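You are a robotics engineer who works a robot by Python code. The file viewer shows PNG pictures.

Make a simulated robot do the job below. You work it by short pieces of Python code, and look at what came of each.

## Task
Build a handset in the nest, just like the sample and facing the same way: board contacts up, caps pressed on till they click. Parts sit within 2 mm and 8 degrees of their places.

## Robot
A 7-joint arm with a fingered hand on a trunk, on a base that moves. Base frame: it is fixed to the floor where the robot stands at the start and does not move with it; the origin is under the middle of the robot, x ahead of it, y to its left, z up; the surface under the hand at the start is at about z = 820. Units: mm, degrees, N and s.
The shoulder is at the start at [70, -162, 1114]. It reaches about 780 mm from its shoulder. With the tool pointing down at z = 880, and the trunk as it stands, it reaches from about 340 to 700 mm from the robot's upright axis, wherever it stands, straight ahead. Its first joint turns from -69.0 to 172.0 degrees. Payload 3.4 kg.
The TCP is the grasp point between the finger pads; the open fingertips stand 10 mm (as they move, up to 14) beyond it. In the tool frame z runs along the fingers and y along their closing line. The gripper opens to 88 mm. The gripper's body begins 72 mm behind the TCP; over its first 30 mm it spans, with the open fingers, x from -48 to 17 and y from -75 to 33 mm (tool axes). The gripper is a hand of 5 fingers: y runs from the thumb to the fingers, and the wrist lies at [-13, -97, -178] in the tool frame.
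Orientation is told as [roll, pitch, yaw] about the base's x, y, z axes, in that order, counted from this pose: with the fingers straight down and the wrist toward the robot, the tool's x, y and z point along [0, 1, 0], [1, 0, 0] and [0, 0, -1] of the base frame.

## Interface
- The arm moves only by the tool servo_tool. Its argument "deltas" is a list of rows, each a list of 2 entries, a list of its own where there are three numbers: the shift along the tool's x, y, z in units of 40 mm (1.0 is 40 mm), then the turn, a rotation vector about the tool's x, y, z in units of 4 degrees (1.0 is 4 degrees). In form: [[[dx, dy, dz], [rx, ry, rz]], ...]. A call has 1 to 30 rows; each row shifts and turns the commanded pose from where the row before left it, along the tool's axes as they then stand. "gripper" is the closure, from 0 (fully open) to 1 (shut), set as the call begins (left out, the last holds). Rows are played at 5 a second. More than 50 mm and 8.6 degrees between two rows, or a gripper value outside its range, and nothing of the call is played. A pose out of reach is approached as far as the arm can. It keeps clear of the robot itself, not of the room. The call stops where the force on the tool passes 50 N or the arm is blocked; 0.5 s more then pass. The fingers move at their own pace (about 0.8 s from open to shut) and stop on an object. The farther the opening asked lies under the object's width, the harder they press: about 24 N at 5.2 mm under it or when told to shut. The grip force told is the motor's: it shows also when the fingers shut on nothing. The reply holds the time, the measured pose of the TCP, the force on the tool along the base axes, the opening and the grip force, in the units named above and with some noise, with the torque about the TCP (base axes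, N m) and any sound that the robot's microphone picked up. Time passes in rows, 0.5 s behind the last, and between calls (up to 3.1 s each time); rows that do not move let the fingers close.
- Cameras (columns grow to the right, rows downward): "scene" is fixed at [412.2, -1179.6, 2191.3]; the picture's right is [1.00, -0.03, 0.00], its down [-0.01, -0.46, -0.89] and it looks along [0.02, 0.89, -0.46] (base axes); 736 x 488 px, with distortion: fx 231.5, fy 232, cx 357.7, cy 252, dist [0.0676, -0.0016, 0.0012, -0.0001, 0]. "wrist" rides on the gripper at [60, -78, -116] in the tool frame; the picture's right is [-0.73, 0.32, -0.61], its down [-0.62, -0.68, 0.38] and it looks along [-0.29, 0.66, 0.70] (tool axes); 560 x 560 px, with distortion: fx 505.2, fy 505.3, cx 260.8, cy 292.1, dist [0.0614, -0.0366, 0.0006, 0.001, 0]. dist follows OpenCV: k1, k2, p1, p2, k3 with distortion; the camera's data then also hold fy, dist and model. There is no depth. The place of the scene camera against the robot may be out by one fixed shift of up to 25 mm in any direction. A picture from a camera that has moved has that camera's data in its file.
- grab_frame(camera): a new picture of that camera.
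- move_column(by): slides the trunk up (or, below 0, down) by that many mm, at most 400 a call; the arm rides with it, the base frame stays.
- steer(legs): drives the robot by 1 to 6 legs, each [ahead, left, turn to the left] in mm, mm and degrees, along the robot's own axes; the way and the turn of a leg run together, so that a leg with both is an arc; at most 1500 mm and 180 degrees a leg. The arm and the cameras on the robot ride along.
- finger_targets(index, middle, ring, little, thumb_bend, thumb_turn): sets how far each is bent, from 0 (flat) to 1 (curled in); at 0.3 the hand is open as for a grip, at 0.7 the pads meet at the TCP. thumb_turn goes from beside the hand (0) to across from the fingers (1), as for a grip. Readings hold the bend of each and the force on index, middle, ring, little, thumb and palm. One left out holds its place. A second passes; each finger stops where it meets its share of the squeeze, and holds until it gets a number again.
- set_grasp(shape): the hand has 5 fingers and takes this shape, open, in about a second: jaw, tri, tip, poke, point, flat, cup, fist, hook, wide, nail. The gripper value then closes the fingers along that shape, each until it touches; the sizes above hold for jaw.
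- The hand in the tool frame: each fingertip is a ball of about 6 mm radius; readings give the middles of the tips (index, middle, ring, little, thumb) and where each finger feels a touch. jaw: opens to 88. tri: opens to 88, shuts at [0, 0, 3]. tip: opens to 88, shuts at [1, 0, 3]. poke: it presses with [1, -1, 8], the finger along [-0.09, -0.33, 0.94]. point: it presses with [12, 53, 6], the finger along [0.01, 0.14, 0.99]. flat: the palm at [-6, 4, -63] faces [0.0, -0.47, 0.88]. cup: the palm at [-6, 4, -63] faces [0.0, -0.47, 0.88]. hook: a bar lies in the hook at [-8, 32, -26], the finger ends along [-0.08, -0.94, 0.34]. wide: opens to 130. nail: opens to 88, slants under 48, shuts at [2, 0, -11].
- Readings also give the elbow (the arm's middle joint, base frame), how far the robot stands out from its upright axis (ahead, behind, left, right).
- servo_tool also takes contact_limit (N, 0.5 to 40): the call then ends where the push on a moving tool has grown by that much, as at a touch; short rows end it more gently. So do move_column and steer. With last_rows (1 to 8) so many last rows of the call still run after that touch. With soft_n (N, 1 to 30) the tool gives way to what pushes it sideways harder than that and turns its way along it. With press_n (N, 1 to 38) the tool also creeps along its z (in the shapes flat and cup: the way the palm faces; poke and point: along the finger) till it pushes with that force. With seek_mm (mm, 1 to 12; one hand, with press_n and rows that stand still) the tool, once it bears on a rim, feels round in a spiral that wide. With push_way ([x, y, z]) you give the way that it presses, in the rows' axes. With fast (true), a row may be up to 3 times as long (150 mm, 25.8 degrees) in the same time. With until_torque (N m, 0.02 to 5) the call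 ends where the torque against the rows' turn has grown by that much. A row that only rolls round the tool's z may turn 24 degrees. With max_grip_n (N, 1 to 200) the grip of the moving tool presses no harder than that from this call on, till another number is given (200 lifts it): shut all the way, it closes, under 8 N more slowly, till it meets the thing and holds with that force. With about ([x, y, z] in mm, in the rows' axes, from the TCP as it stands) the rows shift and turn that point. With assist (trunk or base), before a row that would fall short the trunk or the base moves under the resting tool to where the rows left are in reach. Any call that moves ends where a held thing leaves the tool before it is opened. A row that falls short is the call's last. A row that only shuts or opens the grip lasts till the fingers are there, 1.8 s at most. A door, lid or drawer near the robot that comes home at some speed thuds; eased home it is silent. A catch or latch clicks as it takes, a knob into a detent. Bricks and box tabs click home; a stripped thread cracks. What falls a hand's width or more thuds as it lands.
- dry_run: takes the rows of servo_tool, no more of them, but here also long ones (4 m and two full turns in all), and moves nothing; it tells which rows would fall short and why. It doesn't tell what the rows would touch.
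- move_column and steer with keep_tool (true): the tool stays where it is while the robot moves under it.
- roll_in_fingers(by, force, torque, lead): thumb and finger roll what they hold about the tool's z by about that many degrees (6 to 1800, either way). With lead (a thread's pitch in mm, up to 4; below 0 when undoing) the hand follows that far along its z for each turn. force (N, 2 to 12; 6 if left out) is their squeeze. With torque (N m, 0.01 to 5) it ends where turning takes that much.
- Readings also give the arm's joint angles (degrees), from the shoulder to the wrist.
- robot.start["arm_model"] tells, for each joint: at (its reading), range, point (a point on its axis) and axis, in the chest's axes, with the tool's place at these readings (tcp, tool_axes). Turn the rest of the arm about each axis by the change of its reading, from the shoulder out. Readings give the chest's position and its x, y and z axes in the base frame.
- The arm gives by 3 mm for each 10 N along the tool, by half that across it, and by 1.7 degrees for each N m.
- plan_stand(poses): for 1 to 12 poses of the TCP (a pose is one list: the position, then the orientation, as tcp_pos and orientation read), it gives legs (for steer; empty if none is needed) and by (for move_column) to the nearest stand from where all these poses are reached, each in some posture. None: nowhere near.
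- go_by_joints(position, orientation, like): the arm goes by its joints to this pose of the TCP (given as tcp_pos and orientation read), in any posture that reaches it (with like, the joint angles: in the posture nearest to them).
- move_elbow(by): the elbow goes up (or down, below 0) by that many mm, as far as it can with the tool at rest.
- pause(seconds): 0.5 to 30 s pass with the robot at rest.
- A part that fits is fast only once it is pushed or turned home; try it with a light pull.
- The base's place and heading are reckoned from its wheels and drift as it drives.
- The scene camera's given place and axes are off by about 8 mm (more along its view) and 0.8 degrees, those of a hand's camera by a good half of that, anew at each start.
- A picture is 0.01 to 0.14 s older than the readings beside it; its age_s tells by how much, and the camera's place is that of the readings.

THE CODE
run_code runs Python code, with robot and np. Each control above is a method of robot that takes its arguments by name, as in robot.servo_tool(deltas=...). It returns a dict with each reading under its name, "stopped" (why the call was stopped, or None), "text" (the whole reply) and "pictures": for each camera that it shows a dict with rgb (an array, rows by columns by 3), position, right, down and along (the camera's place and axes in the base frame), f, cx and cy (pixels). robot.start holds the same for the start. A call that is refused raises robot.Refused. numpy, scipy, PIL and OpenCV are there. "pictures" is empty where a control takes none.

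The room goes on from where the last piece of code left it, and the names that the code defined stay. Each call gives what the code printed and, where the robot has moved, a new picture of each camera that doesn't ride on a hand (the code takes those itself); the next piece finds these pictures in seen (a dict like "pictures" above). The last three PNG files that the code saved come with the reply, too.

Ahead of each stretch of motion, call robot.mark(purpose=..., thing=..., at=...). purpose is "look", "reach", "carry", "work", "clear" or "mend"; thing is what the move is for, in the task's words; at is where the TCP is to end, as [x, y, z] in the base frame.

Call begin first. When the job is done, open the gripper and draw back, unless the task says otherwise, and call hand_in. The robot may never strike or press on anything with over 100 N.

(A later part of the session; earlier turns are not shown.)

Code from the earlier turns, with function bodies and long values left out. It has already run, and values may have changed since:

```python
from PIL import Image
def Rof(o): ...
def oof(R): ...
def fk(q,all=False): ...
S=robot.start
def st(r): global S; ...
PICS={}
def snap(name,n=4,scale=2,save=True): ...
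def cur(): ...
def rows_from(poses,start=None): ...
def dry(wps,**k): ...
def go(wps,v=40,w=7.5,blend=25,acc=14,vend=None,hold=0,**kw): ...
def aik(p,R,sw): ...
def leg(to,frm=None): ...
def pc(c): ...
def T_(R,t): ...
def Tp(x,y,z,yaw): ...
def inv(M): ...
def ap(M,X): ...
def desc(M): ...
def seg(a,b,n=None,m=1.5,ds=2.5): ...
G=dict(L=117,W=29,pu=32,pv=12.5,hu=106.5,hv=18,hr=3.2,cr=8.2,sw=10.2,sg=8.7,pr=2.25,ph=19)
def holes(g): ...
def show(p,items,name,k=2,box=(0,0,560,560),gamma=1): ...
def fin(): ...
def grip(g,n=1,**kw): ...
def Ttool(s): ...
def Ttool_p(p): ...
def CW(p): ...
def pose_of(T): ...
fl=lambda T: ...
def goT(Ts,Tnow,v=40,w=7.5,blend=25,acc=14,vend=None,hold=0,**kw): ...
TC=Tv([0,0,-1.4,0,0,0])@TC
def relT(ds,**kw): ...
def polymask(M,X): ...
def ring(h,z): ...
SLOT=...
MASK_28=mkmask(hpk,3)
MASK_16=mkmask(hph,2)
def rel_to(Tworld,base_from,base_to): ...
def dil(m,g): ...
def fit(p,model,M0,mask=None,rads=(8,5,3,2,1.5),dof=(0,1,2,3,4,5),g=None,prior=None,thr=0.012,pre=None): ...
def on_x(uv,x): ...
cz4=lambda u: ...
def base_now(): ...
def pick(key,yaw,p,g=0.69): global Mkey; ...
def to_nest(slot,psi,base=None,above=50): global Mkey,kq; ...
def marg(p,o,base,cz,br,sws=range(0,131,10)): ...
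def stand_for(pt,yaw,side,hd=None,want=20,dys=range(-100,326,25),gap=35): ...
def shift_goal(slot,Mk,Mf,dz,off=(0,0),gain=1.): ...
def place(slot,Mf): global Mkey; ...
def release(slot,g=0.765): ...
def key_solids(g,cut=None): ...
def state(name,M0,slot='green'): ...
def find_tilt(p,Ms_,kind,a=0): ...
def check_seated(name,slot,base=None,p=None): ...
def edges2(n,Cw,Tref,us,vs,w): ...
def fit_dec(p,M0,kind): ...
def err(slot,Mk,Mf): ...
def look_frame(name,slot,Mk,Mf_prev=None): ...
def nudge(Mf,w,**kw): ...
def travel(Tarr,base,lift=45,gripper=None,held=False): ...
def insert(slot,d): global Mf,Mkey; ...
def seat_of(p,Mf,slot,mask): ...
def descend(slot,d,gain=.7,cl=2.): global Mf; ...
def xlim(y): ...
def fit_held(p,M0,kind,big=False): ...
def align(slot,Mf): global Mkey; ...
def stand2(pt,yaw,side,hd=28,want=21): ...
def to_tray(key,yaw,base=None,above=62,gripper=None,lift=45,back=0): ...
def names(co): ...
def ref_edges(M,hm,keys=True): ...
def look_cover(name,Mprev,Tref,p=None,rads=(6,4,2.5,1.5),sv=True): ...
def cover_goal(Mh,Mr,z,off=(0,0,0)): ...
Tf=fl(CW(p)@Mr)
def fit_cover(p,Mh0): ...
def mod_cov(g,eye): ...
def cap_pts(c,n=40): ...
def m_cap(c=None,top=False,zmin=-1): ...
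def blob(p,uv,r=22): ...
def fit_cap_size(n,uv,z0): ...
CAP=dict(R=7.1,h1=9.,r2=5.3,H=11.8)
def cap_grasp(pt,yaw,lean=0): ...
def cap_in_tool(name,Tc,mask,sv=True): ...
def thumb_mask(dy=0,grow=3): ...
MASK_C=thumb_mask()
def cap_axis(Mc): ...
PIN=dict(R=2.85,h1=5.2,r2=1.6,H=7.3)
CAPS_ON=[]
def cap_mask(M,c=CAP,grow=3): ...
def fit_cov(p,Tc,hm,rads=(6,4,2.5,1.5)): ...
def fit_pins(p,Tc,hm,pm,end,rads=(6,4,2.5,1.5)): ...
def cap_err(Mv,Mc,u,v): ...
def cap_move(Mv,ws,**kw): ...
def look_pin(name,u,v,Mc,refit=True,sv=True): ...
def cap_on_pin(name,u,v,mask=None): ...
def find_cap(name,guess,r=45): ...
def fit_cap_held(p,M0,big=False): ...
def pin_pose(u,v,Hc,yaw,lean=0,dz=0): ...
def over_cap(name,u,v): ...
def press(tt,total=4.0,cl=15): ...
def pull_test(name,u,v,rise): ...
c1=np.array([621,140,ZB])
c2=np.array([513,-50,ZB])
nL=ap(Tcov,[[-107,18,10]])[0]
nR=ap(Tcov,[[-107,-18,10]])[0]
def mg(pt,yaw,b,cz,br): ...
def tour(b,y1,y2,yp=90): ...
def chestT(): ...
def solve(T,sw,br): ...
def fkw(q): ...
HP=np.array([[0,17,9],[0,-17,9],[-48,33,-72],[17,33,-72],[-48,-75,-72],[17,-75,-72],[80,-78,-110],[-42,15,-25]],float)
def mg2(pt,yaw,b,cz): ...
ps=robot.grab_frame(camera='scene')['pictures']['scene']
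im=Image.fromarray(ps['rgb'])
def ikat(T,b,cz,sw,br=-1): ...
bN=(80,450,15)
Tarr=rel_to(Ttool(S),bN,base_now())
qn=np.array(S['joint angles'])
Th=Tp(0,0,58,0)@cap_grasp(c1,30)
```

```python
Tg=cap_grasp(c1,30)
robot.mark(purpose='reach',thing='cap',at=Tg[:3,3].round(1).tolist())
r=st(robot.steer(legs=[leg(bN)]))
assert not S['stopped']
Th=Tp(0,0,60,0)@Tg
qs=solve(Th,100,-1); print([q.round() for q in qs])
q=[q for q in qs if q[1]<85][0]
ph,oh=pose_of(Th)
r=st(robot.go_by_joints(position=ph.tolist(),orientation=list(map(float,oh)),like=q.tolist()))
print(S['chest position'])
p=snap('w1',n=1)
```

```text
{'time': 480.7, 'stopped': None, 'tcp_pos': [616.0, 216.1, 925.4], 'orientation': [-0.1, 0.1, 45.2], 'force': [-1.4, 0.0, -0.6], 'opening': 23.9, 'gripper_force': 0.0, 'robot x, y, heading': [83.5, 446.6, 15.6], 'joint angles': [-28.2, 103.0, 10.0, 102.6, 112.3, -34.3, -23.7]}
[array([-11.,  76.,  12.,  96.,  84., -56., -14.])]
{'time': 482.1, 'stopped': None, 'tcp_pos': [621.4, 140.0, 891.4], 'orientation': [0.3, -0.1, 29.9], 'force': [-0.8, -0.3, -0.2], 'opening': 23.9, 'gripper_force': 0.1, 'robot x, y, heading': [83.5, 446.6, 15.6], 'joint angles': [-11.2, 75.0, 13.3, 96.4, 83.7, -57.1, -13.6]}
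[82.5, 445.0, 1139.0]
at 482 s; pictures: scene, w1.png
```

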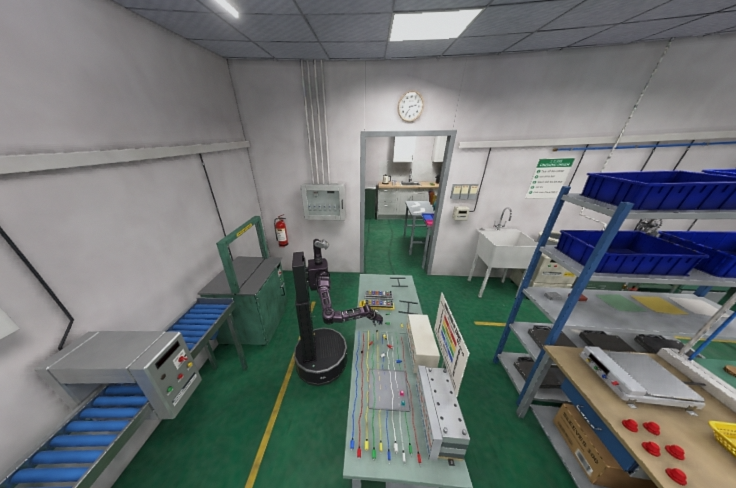

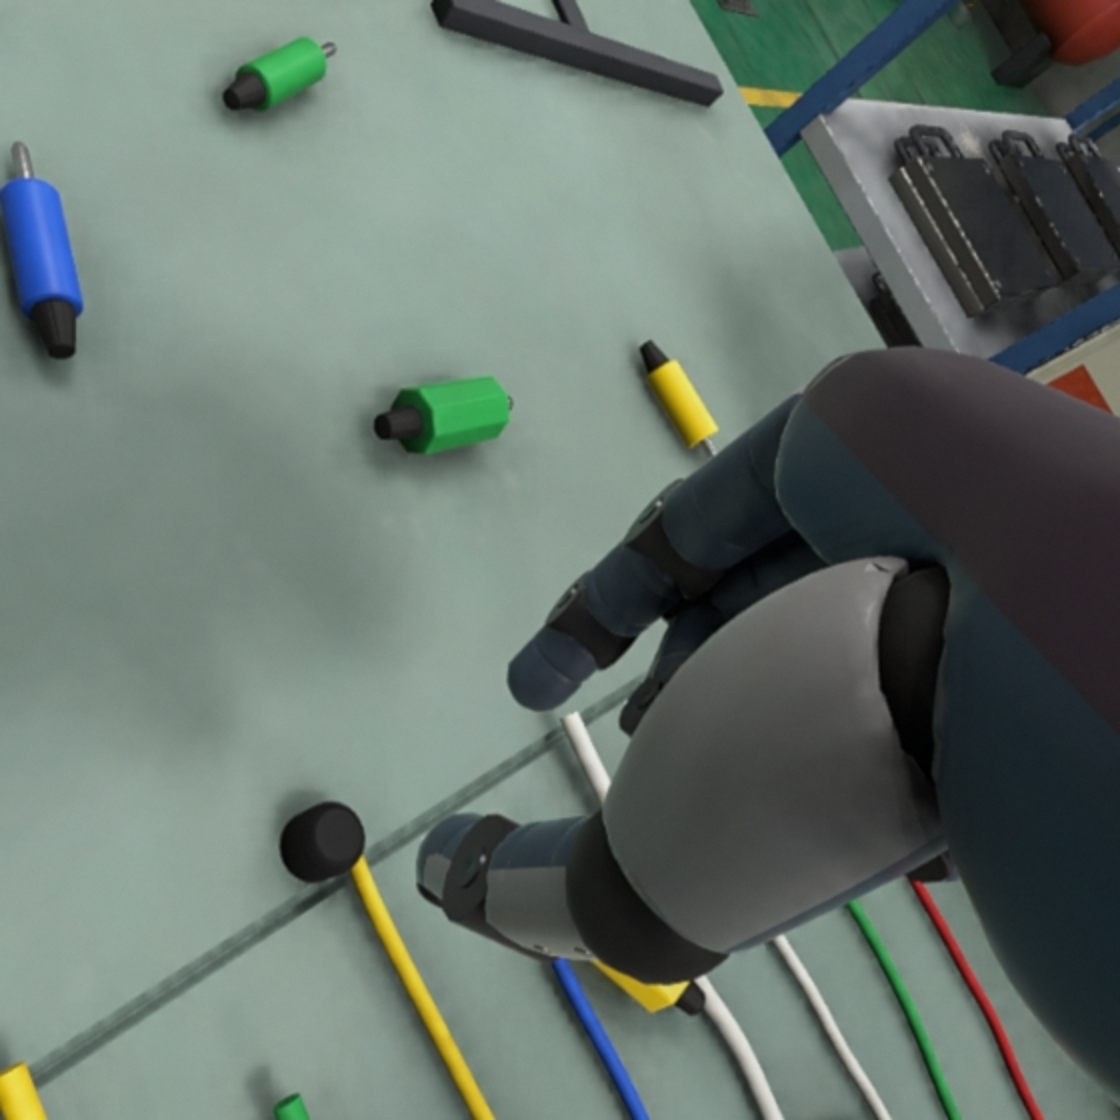

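```python
Tcap,p=find_cap('c1a',c1)
dodo=Tcap[:2,3]-c1[:2]; print(dodo)
b=base_now()
for cz in (1140,1200,1250,1290):
    print(cz,'nL',round(mg2(nL,90,b,cz)),'nR',round(mg2(nR,90,b,cz)),'c1',round(mg2(Tcap[:3,3]+[0,0,10],30,b,cz)),'c2',[round(mg2(c2+[0,0,10],y,b,cz)) for y in (-15,0,15,30)])
    print([q.round() for q in ikat(T_(Rof([0,0,90]),nL),b,cz,95)],[q.round() for q in ikat(T_(Rof([0,0,90]),nR),b,cz,95)],[q.round() for q in ikat(cap_grasp(c2,0),b,cz,95)])
```

```text
c1a [621.9  139.36 820.4 ] guess [621.  140.  820.4] 0.056 1.0 56
[ 0.90470997 -0.6446375 ]
1140 nL 31 nR 30 c1 29 c2 [16, 16, 14, 7]
[array([ 74.,  36., -87., 103.,  81., -50., -10.])] [array([ 72.,  42., -85., 107.,  83., -51., -13.])] [array([-56.,  60.,  53.,  87.,  84., -46., -16.]), array([ 124.,  120., -127.,   87.,   84.,  -46.,  -16.])]
1200 nL 31 nR 30 c1 32 c2 [23, 24, 19, 18]
[array([ 67.,  34., -89.,  98.,  78., -45., -14.])] [array([ 64.,  40., -86., 101.,  79., -46., -17.])] [array([-45.,  58.,  39.,  79.,  83., -41., -22.]), array([ 135.,  122., -141.,   79.,   83.,  -41.,  -22.])]
1250 nL 30 nR 31 c1 33 c2 [28, 29, 23, 23]
[array([ 61.,  32., -90.,  91.,  76., -40., -18.])] [array([ 59.,  38., -87.,  95.,  78., -41., -22.])] [array([-36.,  56.,  28.,  71.,  86., -36., -29.])]
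1290 nL 32 nR 33 c1 32 c2 [28, 31, 31, 14]
[array([ 58.,  30., -91.,  85.,  77., -36., -24.])] [array([ 55.,  35., -87.,  89.,  78., -38., -28.])] [array([-27.,  55.,  20.,  62.,  91., -33., -38.])]
at 482 s; pictures: c1a.png
```

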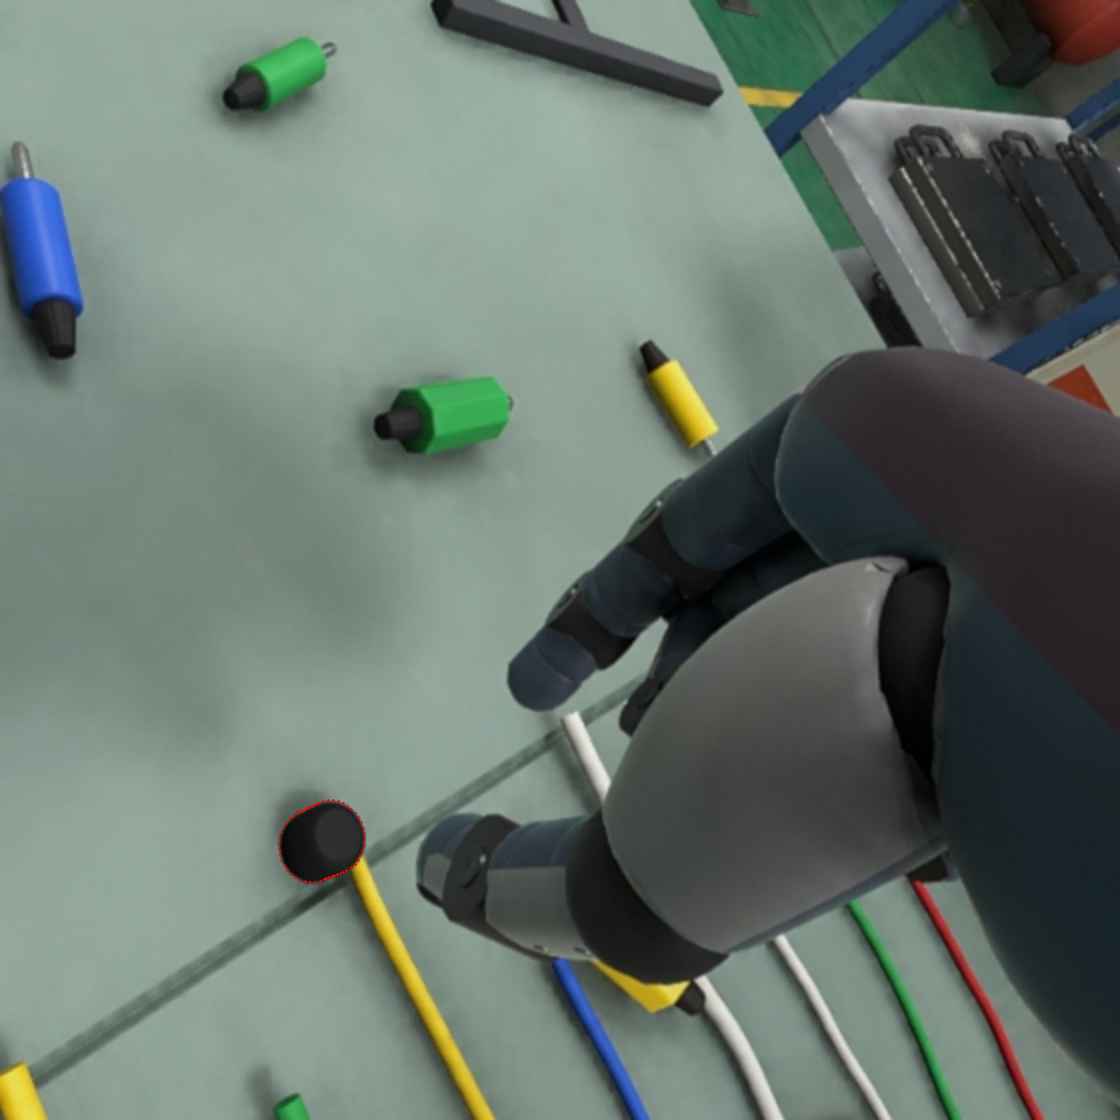

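```python
c1=Tcap[:3,3].copy()
def tour2(y1,y2,yp=90):
    up=lambda T,z: Tp(0,0,z,0)@T
    A=cap_grasp(c1,y1); B=cap_grasp(c2,y2); P1=T_(Rof([0,0,yp]),nR); P2=T_(Rof([0,0,yp]),nL)
    seq=[A,up(A,65),up(P2,35),P2,up(P2,40),up(B,60),B,up(B,65),up(P1,35),P1]
    rows=rows_from([(T[:3,3],T[:3,:3]) for T in seq]); 
    try: return robot.dry_run(deltas=rows)['text'][:900]
    except Exception as ex: return str(ex)
print(tour2(30,0))
# shoulder angle on the way for both trunk heights
A=Tp(0,0,65,0)@cap_grasp(c1,30); P=Tp(0,0,35,0)@T_(Rof([0,0,90]),nL)
for cz in (1140,1290):
  for t in (0,.25,.5,.75,1):
    T=T_(Rof([0,0,30+60*t]),A[:3,3]*(1-t)+P[:3,3]*t)
    print(cz,t,[[q[:3].round().tolist() for q in ikat(T,b,cz,sw)] for sw in (65,80,95)])
```

```text
every row is in reach
fingertips at the last pose, as now bent (base frame): [[530.0, 559.0, 860.0], [537.0, 539.0, 903.0], [551.0, 536.0, 910.0], [560.0, 535.0, 915.0], [530.0, 524.0, 861.0]]
1140 0 [[[-12.0, 100.0, -13.0]], [[87.0, 91.0, -100.0]], [[-15.0, 80.0, 13.0]]]
1140 0.25 [[[-36.0, 104.0, 13.0]], [[99.0, 85.0, -113.0]], [[16.0, 79.0, -20.0]]]
1140 0.5 [[[121.0, 66.0, -143.0], [-59.0, 114.0, 37.0]], [[93.0, 73.0, -108.0]], [[55.0, 72.0, -61.0]]]
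1140 0.75 [[[109.0, 50.0, -129.0]], [[92.0, 56.0, -106.0]], [[71.0, 56.0, -79.0]]]
1140 1 [[[103.0, 32.0, -121.0]], [[91.0, 36.0, -104.0]], [[78.0, 37.0, -86.0]]]
1290 0 [[[43.0, 78.0, -79.0]], [[12.0, 73.0, -37.0]], [[1.0, 65.0, -14.0]]]
1290 0.25 [[[63.0, 74.0, -102.0]], [[29.0, 72.0, -58.0]], [[10.0, 65.0, -29.0]]]
1290 0.5 [[[76.0, 62.0, -116.0]], [[52.0, 64.0, -85.0]], [[31.0, 61.0, -55.0]]]
1290 0.75 [[[81.0, 45.0, -122.0]], [[66.0, 49.0, -101.0]], [[50.0, 49.0, -78.0]]]
1290 1 [[[82.0, 26.0, -123.0]], [[72.0, 30.0, -107.0]], [[61.0, 32.0, -90.0]]]
at 482 s; pictures: scene
```

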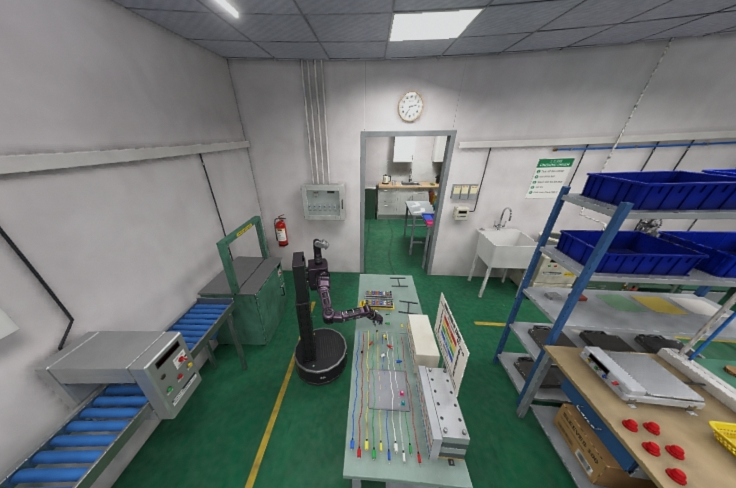

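```python
r=st(robot.move_column(by=140,keep_tool=True)); print(S['chest position'])
assert not S['stopped']
Tcap,p=find_cap('c1b',c1)
Tg=cap_grasp(Tcap[:3,3],30)
goT([Tp(0,0,30,0)@Tg,Tp(0,0,2,0)@Tg],Ttool_p(p),v=20,acc=8,vend=4,blend=12)
M,p=cap_in_tool('c1c',Tcap,MASK_28)
```

```text
{'time': 484.8, 'stopped': None, 'tcp_pos': [620.4, 139.8, 890.4], 'orientation': [0.3, 0.0, 30.1], 'force': [-0.4, 0.2, 0.4], 'opening': 23.9, 'gripper_force': 0.0, 'robot x, y, heading': [83.5, 446.6, 15.6], 'joint angles': [-1.9, 60.0, -3.5, 82.0, 76.8, -46.8, -26.9]}
[81.5, 444.4, 1280.2]
c1b [619.99 139.87 820.4 ] guess [621.9 139.4 820.4] 0.046 1.0 56
{'time': 486.3, 'stopped': None, 'tcp_pos': [621.3, 138.5, 835.1], 'orientation': [-0.2, 0.2, 30.0], 'force': [0.1, 0.4, 0.5], 'opening': 23.9, 'gripper_force': 0.0, 'robot x, y, heading': [83.5, 446.6, 15.6], 'joint angles': [2.2, 53.2, -7.1, 71.8, 76.7, -43.4, -36.4]}
c1c cap [620.45 138.98 820.75] in tool [ 0.7  -0.3  13.96] 0.088 0.98 58
at 486 s; pictures: scene, c1b.png, c1c.png
```

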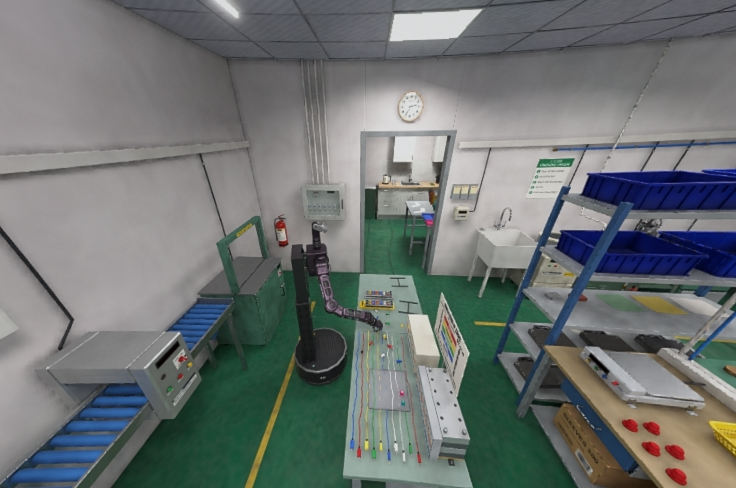

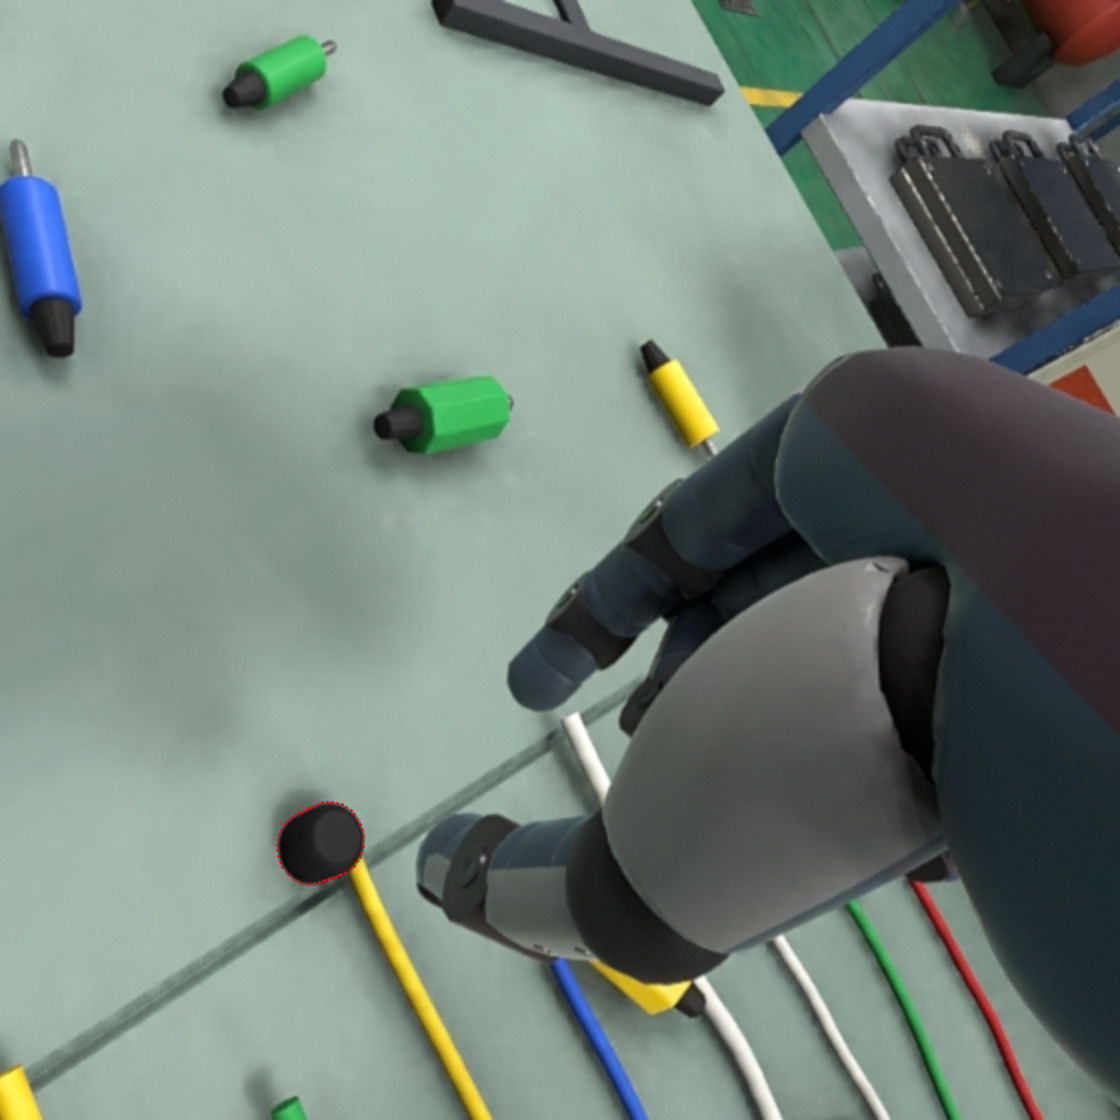

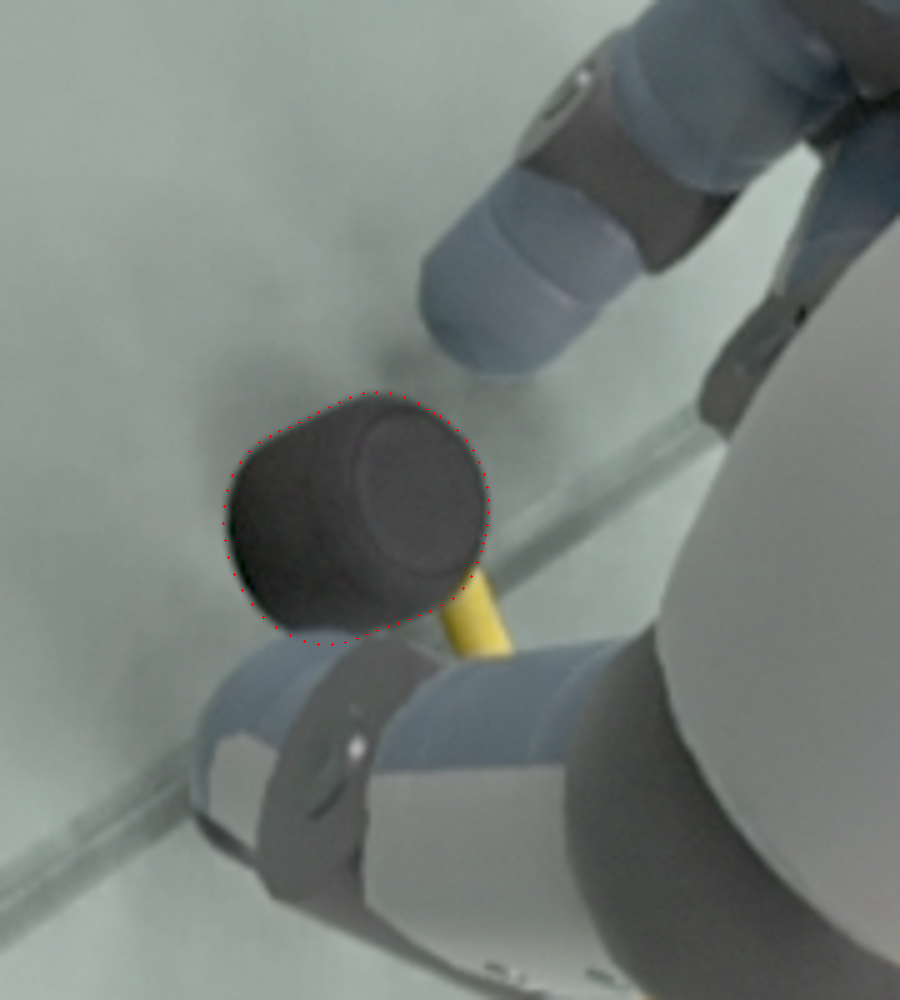

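```python
relT([[0.3,0.05,1.8],[0,0,1.5]],contact_limit=2.5)
M,p=cap_in_tool('c1d',Tcap,MASK_28)
```

```text
{'time': 487.0, 'stopped': None, 'tcp_pos': [621.8, 140.3, 829.4], 'orientation': [-0.3, 0.1, 30.0], 'force': [0.3, -0.3, 1.1], 'opening': 23.9, 'gripper_force': 0.1, 'robot x, y, heading': [83.5, 446.6, 15.6], 'joint angles': [2.4, 52.7, -7.3, 71.1, 76.7, -43.1, -37.0]}
c1d cap [620.71 140.33 819.3 ] in tool [ 0.74 -0.2  10.33] 0.1 0.97 62
at 487 s; pictures: scene, c1d.png
```

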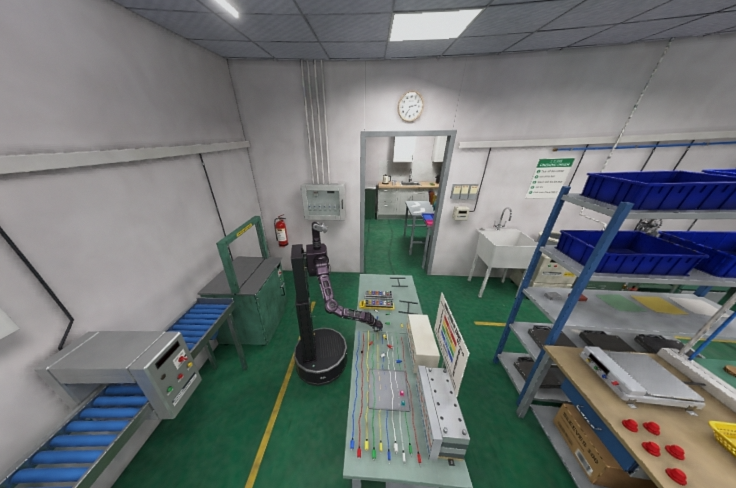

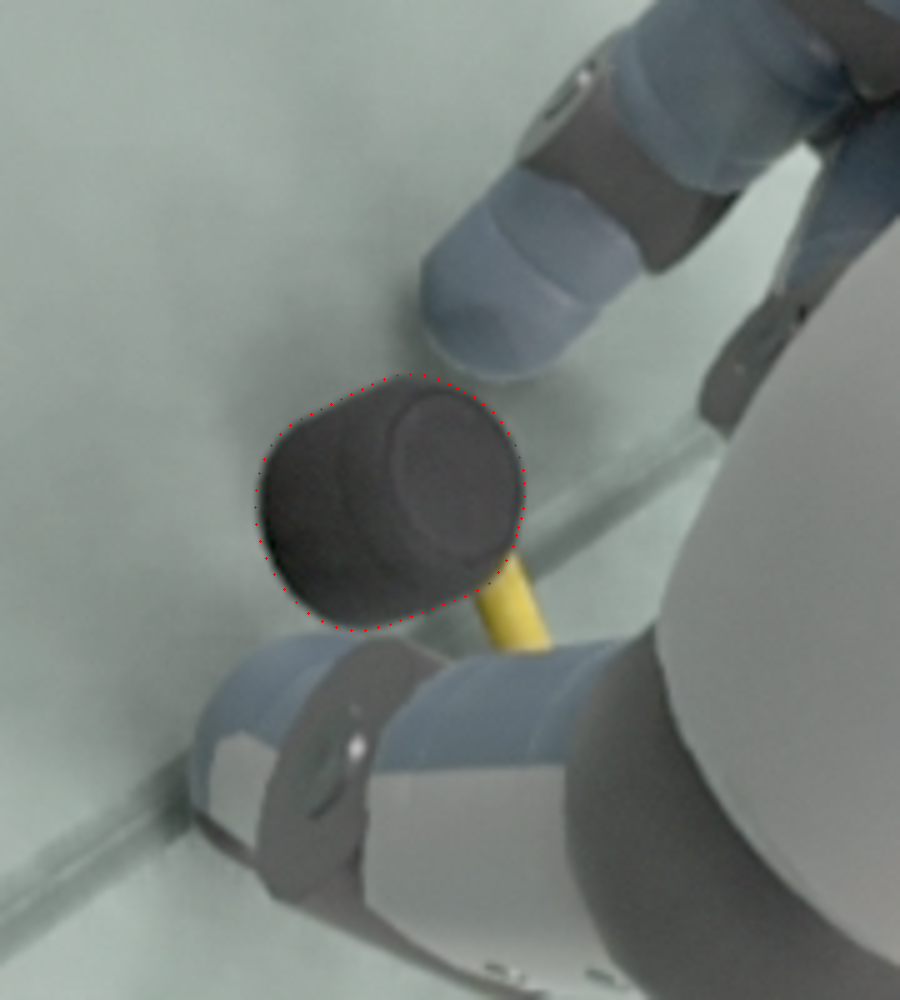

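```python
grip(1.0,max_grip_n=5)
p=snap('c1e',n=1,save=False); Mc,inf=fit_cap_held(p,M,True); print(cap_axis(Mc),inf['mad'],inf['inl'])
show(p,[(Mc,m_cap())],'c1e',k=5,box=(170,280,350,480),gamma=.55)
```

```text
{'time': 488.4, 'stopped': None, 'tcp_pos': [621.4, 140.3, 829.3], 'orientation': [-0.2, 0.1, 30.0], 'force': [0.2, -0.6, 1.2], 'opening': 10.2, 'gripper_force': 4.9, 'robot x, y, heading': [83.5, 446.6, 15.6], 'joint angles': [2.3, 52.8, -7.3, 71.1, 76.7, -43.2, -37.0]}
tips [[0.9, 8.9, 2.7], [-6.8, -3.2, -42.9], [-21.0, -5.9, -50.5], [-30.1, -7.0, -54.6], [0.3, -13.1, 2.1]] ff [6.1, 0.0, 0.1, 0.0, 5.0, 0.0] tq [0.01, -0.03, 0.03]
base [ 0.65 -1.24 10.33] tilt(x,y) [-1.4 -1.4] 0.108 0.97
at 488 s; pictures: scene, c1e.png
```

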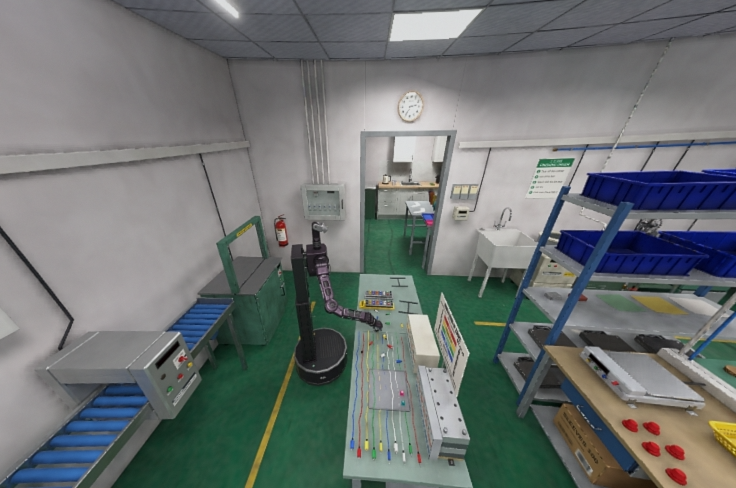

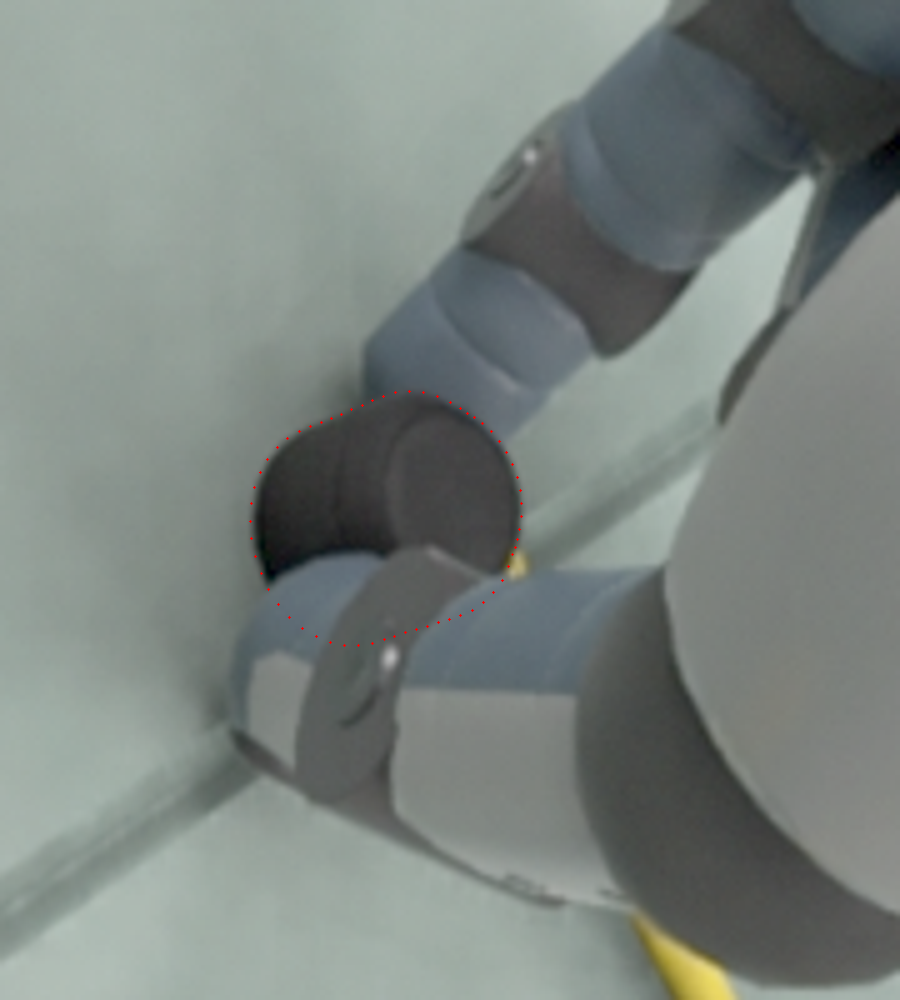

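```python
u,v=-107,18
Tpl=pin_pose(u,v,TC@Mc,90,0)
robot.mark(purpose='carry',thing='cap',at=Tpl[:3,3].round(1).tolist())
pnow,Rnow=cur(); pp,oo=pose_of(Tpl)
wps=[(pnow+[0,0,80],oof(Rnow)),(pp+[0,0,45],oo),(pp+[0,0,22],oo)]
print(dry(wps,v=40,acc=11,blend=22,vend=5))
go(wps,v=40,acc=11,blend=22,vend=5); fin()
p=snap('n3a',n=1,save=False); Mc,inf=fit_cap_held(p,Mc,True); print(cap_axis(Mc),inf['mad'],inf['inl'])
Mv,Mc,e=look_pin('n3a',u,v,Mc)
Image.fromarray(p['rgb']).resize((1120,1120),Image.BICUBIC).save('w.png')
```

```text
(19, 'every row is in reach\nfingertips at the last pose, as now bent (base frame): [[530.0, 588.0, 886.0], [538.0, 576.0, 932.0], [552.0, 573.0, 939.0], [561.0, 572.0, 943.0], [531.0, 566.0, 887.0]]')
{'time': 492.7, 'stopped': None, 'tcp_pos': [533.4, 578.4, 888.6], 'orientation': [0.1, 0.2, 89.9], 'force': [-0.3, 1.0, -0.6], 'opening': 6.9, 'gripper_force': 5.0, 'robot x, y, heading': [83.5, 446.6, 15.6], 'joint angles': [34.9, 22.1, -47.7, 89.4, 59.0, -67.1, -33.2]}
tips [[0.8, 9.0, 4.1], [-6.8, -2.1, -48.4], [-20.5, -5.4, -53.3], [-30.0, -5.5, -56.7], [0.2, -12.6, 3.3]] ff [5.3, 0.0, 0.1, 0.1, 5.0, 0.1] tq [-0.02, 0.01, -0.01]
base [ 0.28 -1.09 10.34] tilt(x,y) [-1.1 -2.1] 0.168 0.97
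n3a base [ 0.24 -1.01 10.38] tilt(x,y) [-0.8 -2.6] (0.161, 1.0) | cover [638.97 559.96 856.18   0.     0.     0.31] 0.207 0.88 74 | cap off pin [ 1.06  0.29 22.14]
at 493 s; pictures: scene, n3a.png, w.png
```

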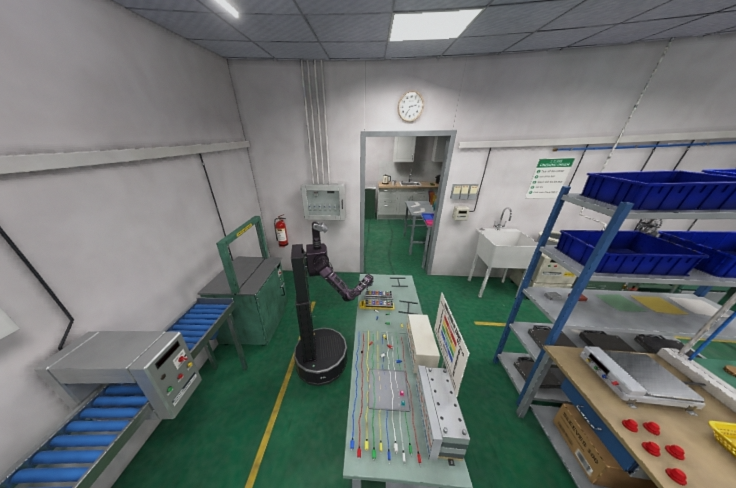

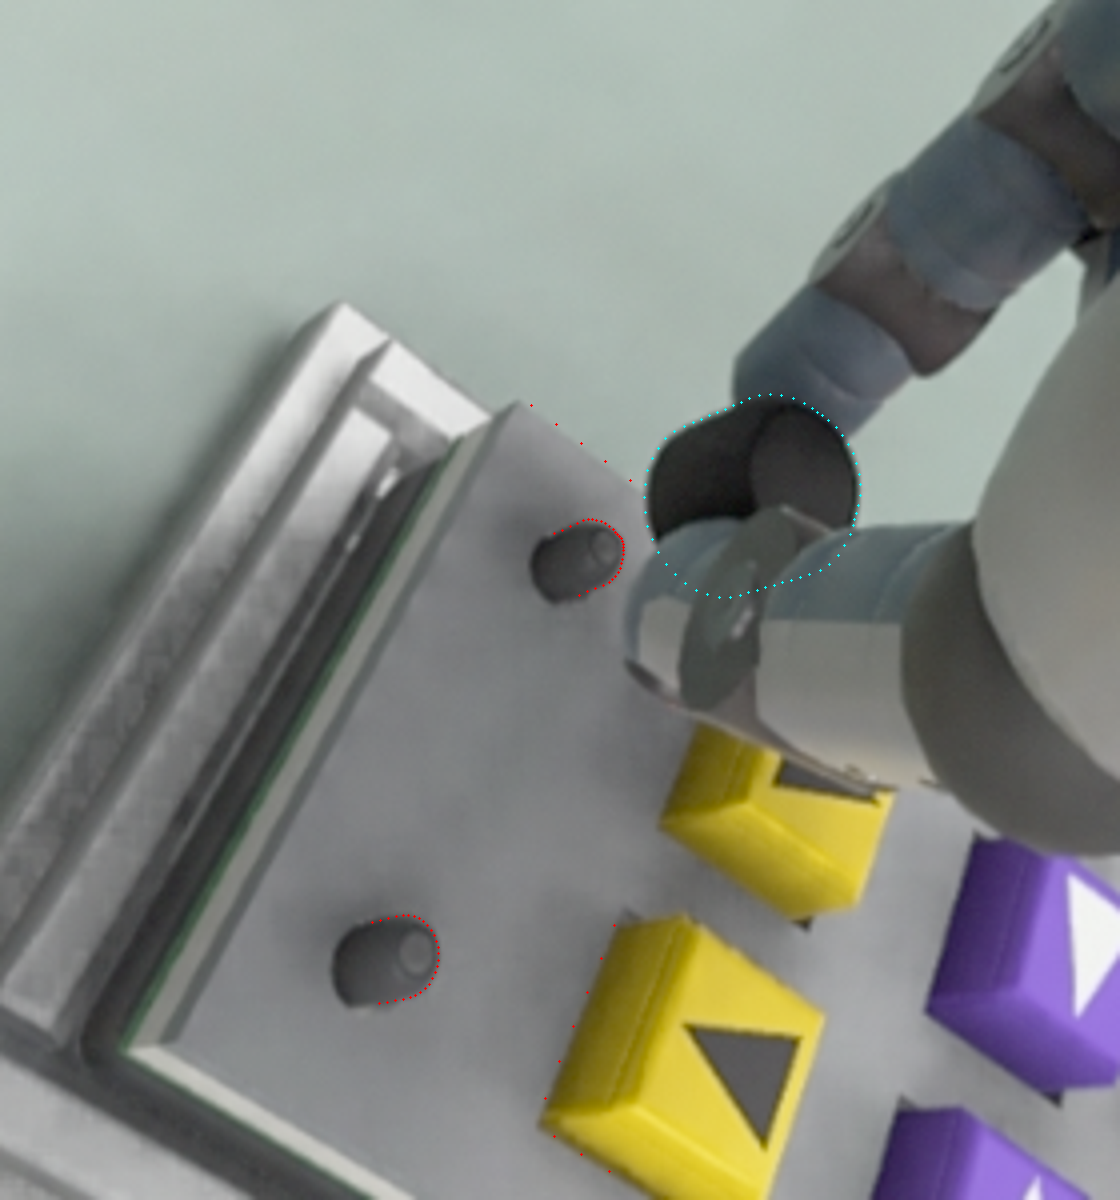

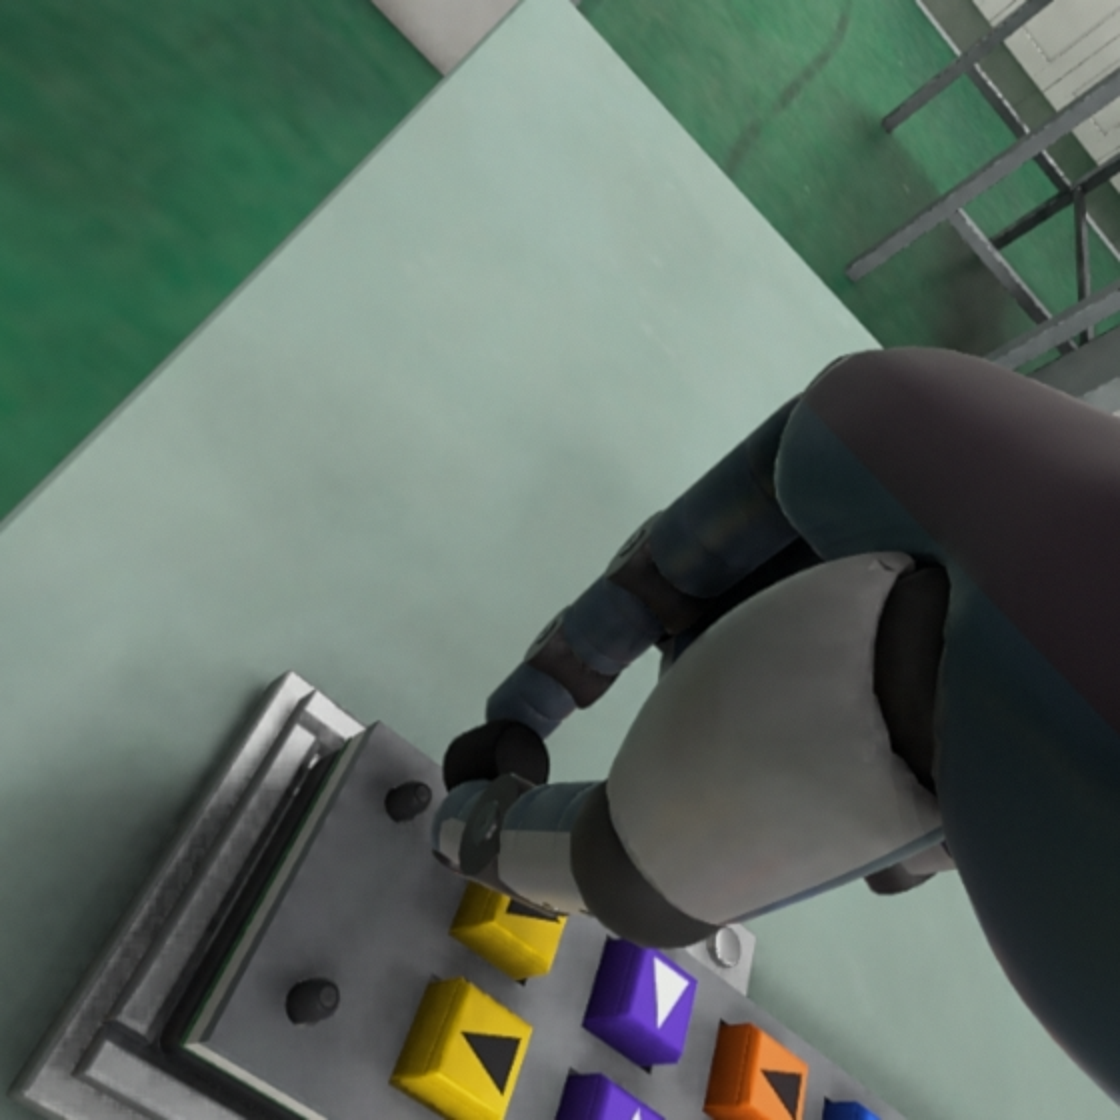

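```python
Tcov=fl(CW(PICS['n3a'])@Mv); print(desc(Tcov))
cap_move(Mv,[[-.8*e[0],-.8*e[1],-5],[0,0,-4.5],[0,0,-(e[2]-9.5-10.5)]])
Mv,Mc,e=look_pin('n3b',u,v,Mc)
```

```text
[638.97 559.96 856.18   0.     0.     0.31]
{'time': 493.7, 'stopped': None, 'tcp_pos': [532.3, 579.0, 887.7], 'orientation': [0.0, 0.2, 89.8], 'force': [-0.5, -0.4, 0.3], 'opening': 6.9, 'gripper_force': 4.8, 'robot x, y, heading': [83.5, 446.6, 15.6], 'joint angles': [34.7, 21.9, -47.8, 89.2, 58.7, -66.8, -33.2]}
n3b base [ 0.21 -0.95 10.39] tilt(x,y) [-0.7 -3. ] (0.167, 1.0) | cover [639.3  559.19 856.2    0.     0.     0.14] 0.298 0.89 61 | cap off pin [ 0.12  1.69 20.48]
at 494 s; pictures: scene, n3b.png
```

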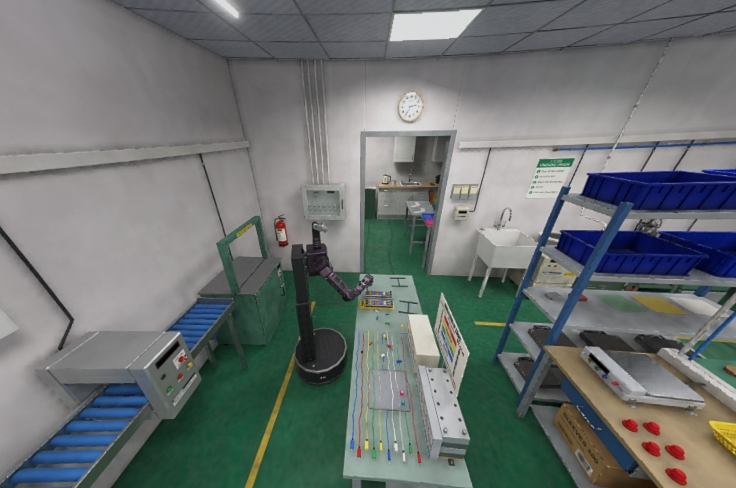

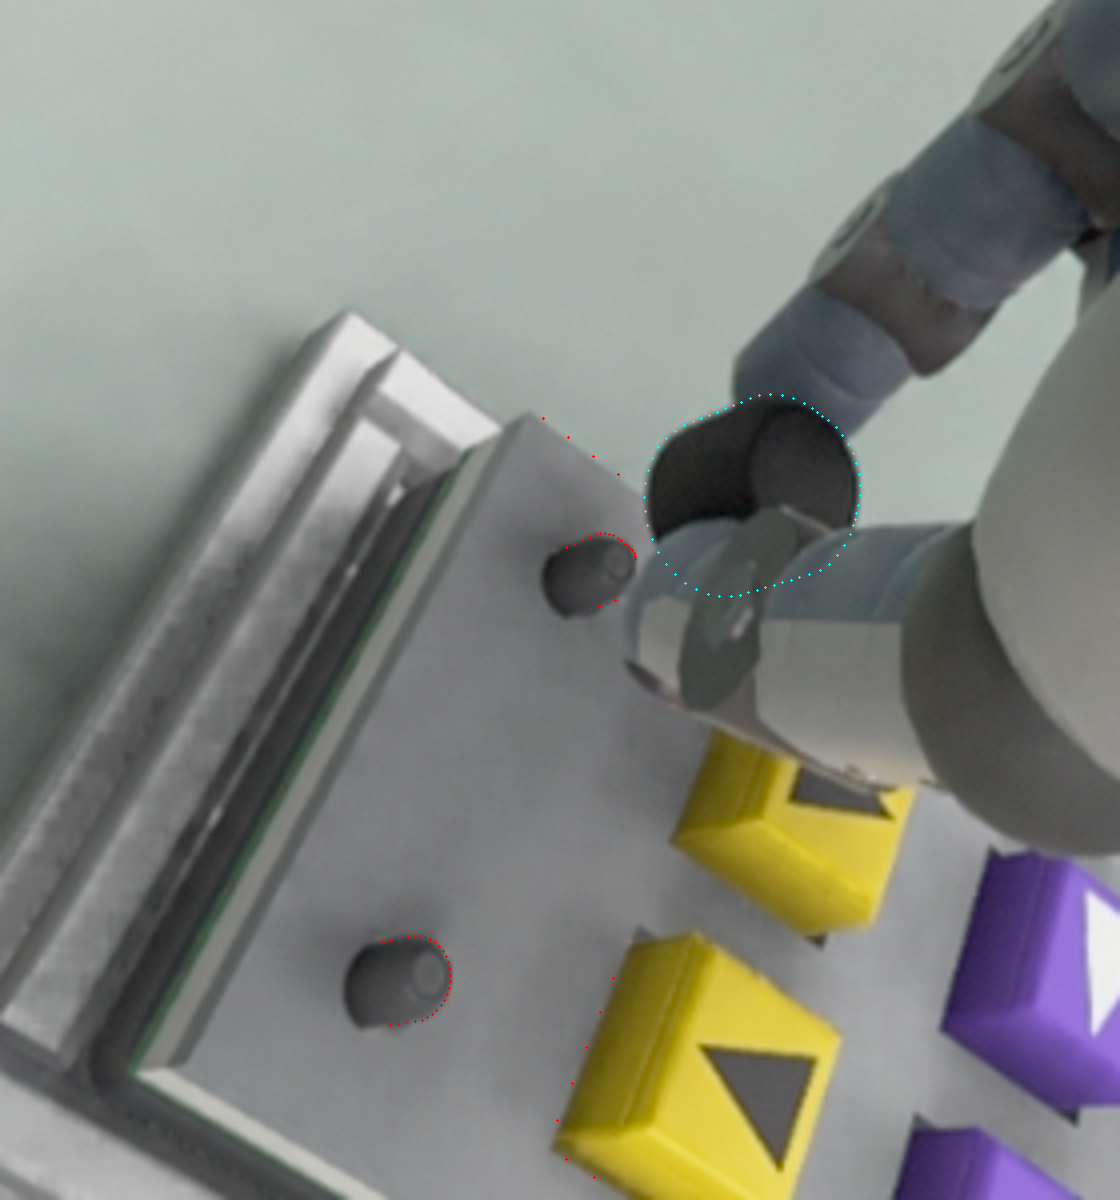

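```python
fit_pins_old=fit_pins
def fit_pins(p,Tc,hm,pm,end,rads=(6,4,2.5,1.5)):
    M,inf=fit_pins_old(p,Tc,hm,pm,end,rads)
    if end>0: return M,inf
    m=hm.copy(); eye=inv(M)[:3,3]
    for u_,v_ in holes(G): m|=cap_mask(M@Tp(u_,v_,0,0),CAP if (u_,v_) in CAPS_ON else PIN)
    km=np.zeros((560,560),bool)
    for s in SLOT: u_,v_,a=SLOT[s]; km|=dil(polymask(M@Tp(u_,v_,0,0),np.vstack([ring(8,0),ring(8,6.7),ring(6.9,9.2)])),3)
    def keep(E,m):
        ij=np.clip(pc(ap(M,E[:,:3])).round().astype(int),0,559); return E[~m[ij[:,1],ij[:,0]]]
    L,W=G['L'],G['W']
    Es=[keep(seg([-L,W,0],[-L+90,W,0],70,1.5),m|km),keep(seg([-L,-W,-4],[-L,W,-4],40,1.5),m),keep(seg([-L,-W,-4],[-L+60,-W,-4],40,1.5),m)]
    for u_,v_ in holes(G):
        if u_<0 and (u_,v_) not in CAPS_ON:
            E=m_cap(PIN,zmin=-1)(G,eye-[u_,v_,0]); E[:,:2]+=[u_,v_]; Es.append(keep(E,pm))
    E=np.vstack(Es)
    return fit(p,lambda g,e:E,M,None,dof=(0,1,2,5),rads=(2.5,1.5),prior=[2,2,.8,.1,.1,.4],thr=.006)
for nm in ('n3a','n3b'):
    p=PICS[nm]; cm=cap_mask(Mc); Mv,inf=fit_pins(p,Tcov,MASK_C|MASK_16|cm,MASK_C|cm,-1); e=cap_err(Mv,Mc,u,v)
    print(desc(CW(p)@Mv),inf['mad'],inf['inl'],inf['n'],e.round(2))
show(p,[(Mv,inf['E']),(Mc,m_cap())],'n3b',k=4,box=(60,260,340,560),gamma=.6)
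```

```text
[639.17 560.13 855.91   0.     0.     0.44] 0.308 0.73 157 [ 0.92  0.4  22.4 ]
[639.5  559.63 855.9    0.     0.     0.38] 0.237 0.66 145 [ 0.01  1.7  20.79]
at 494 s; pictures: n3b.png
```

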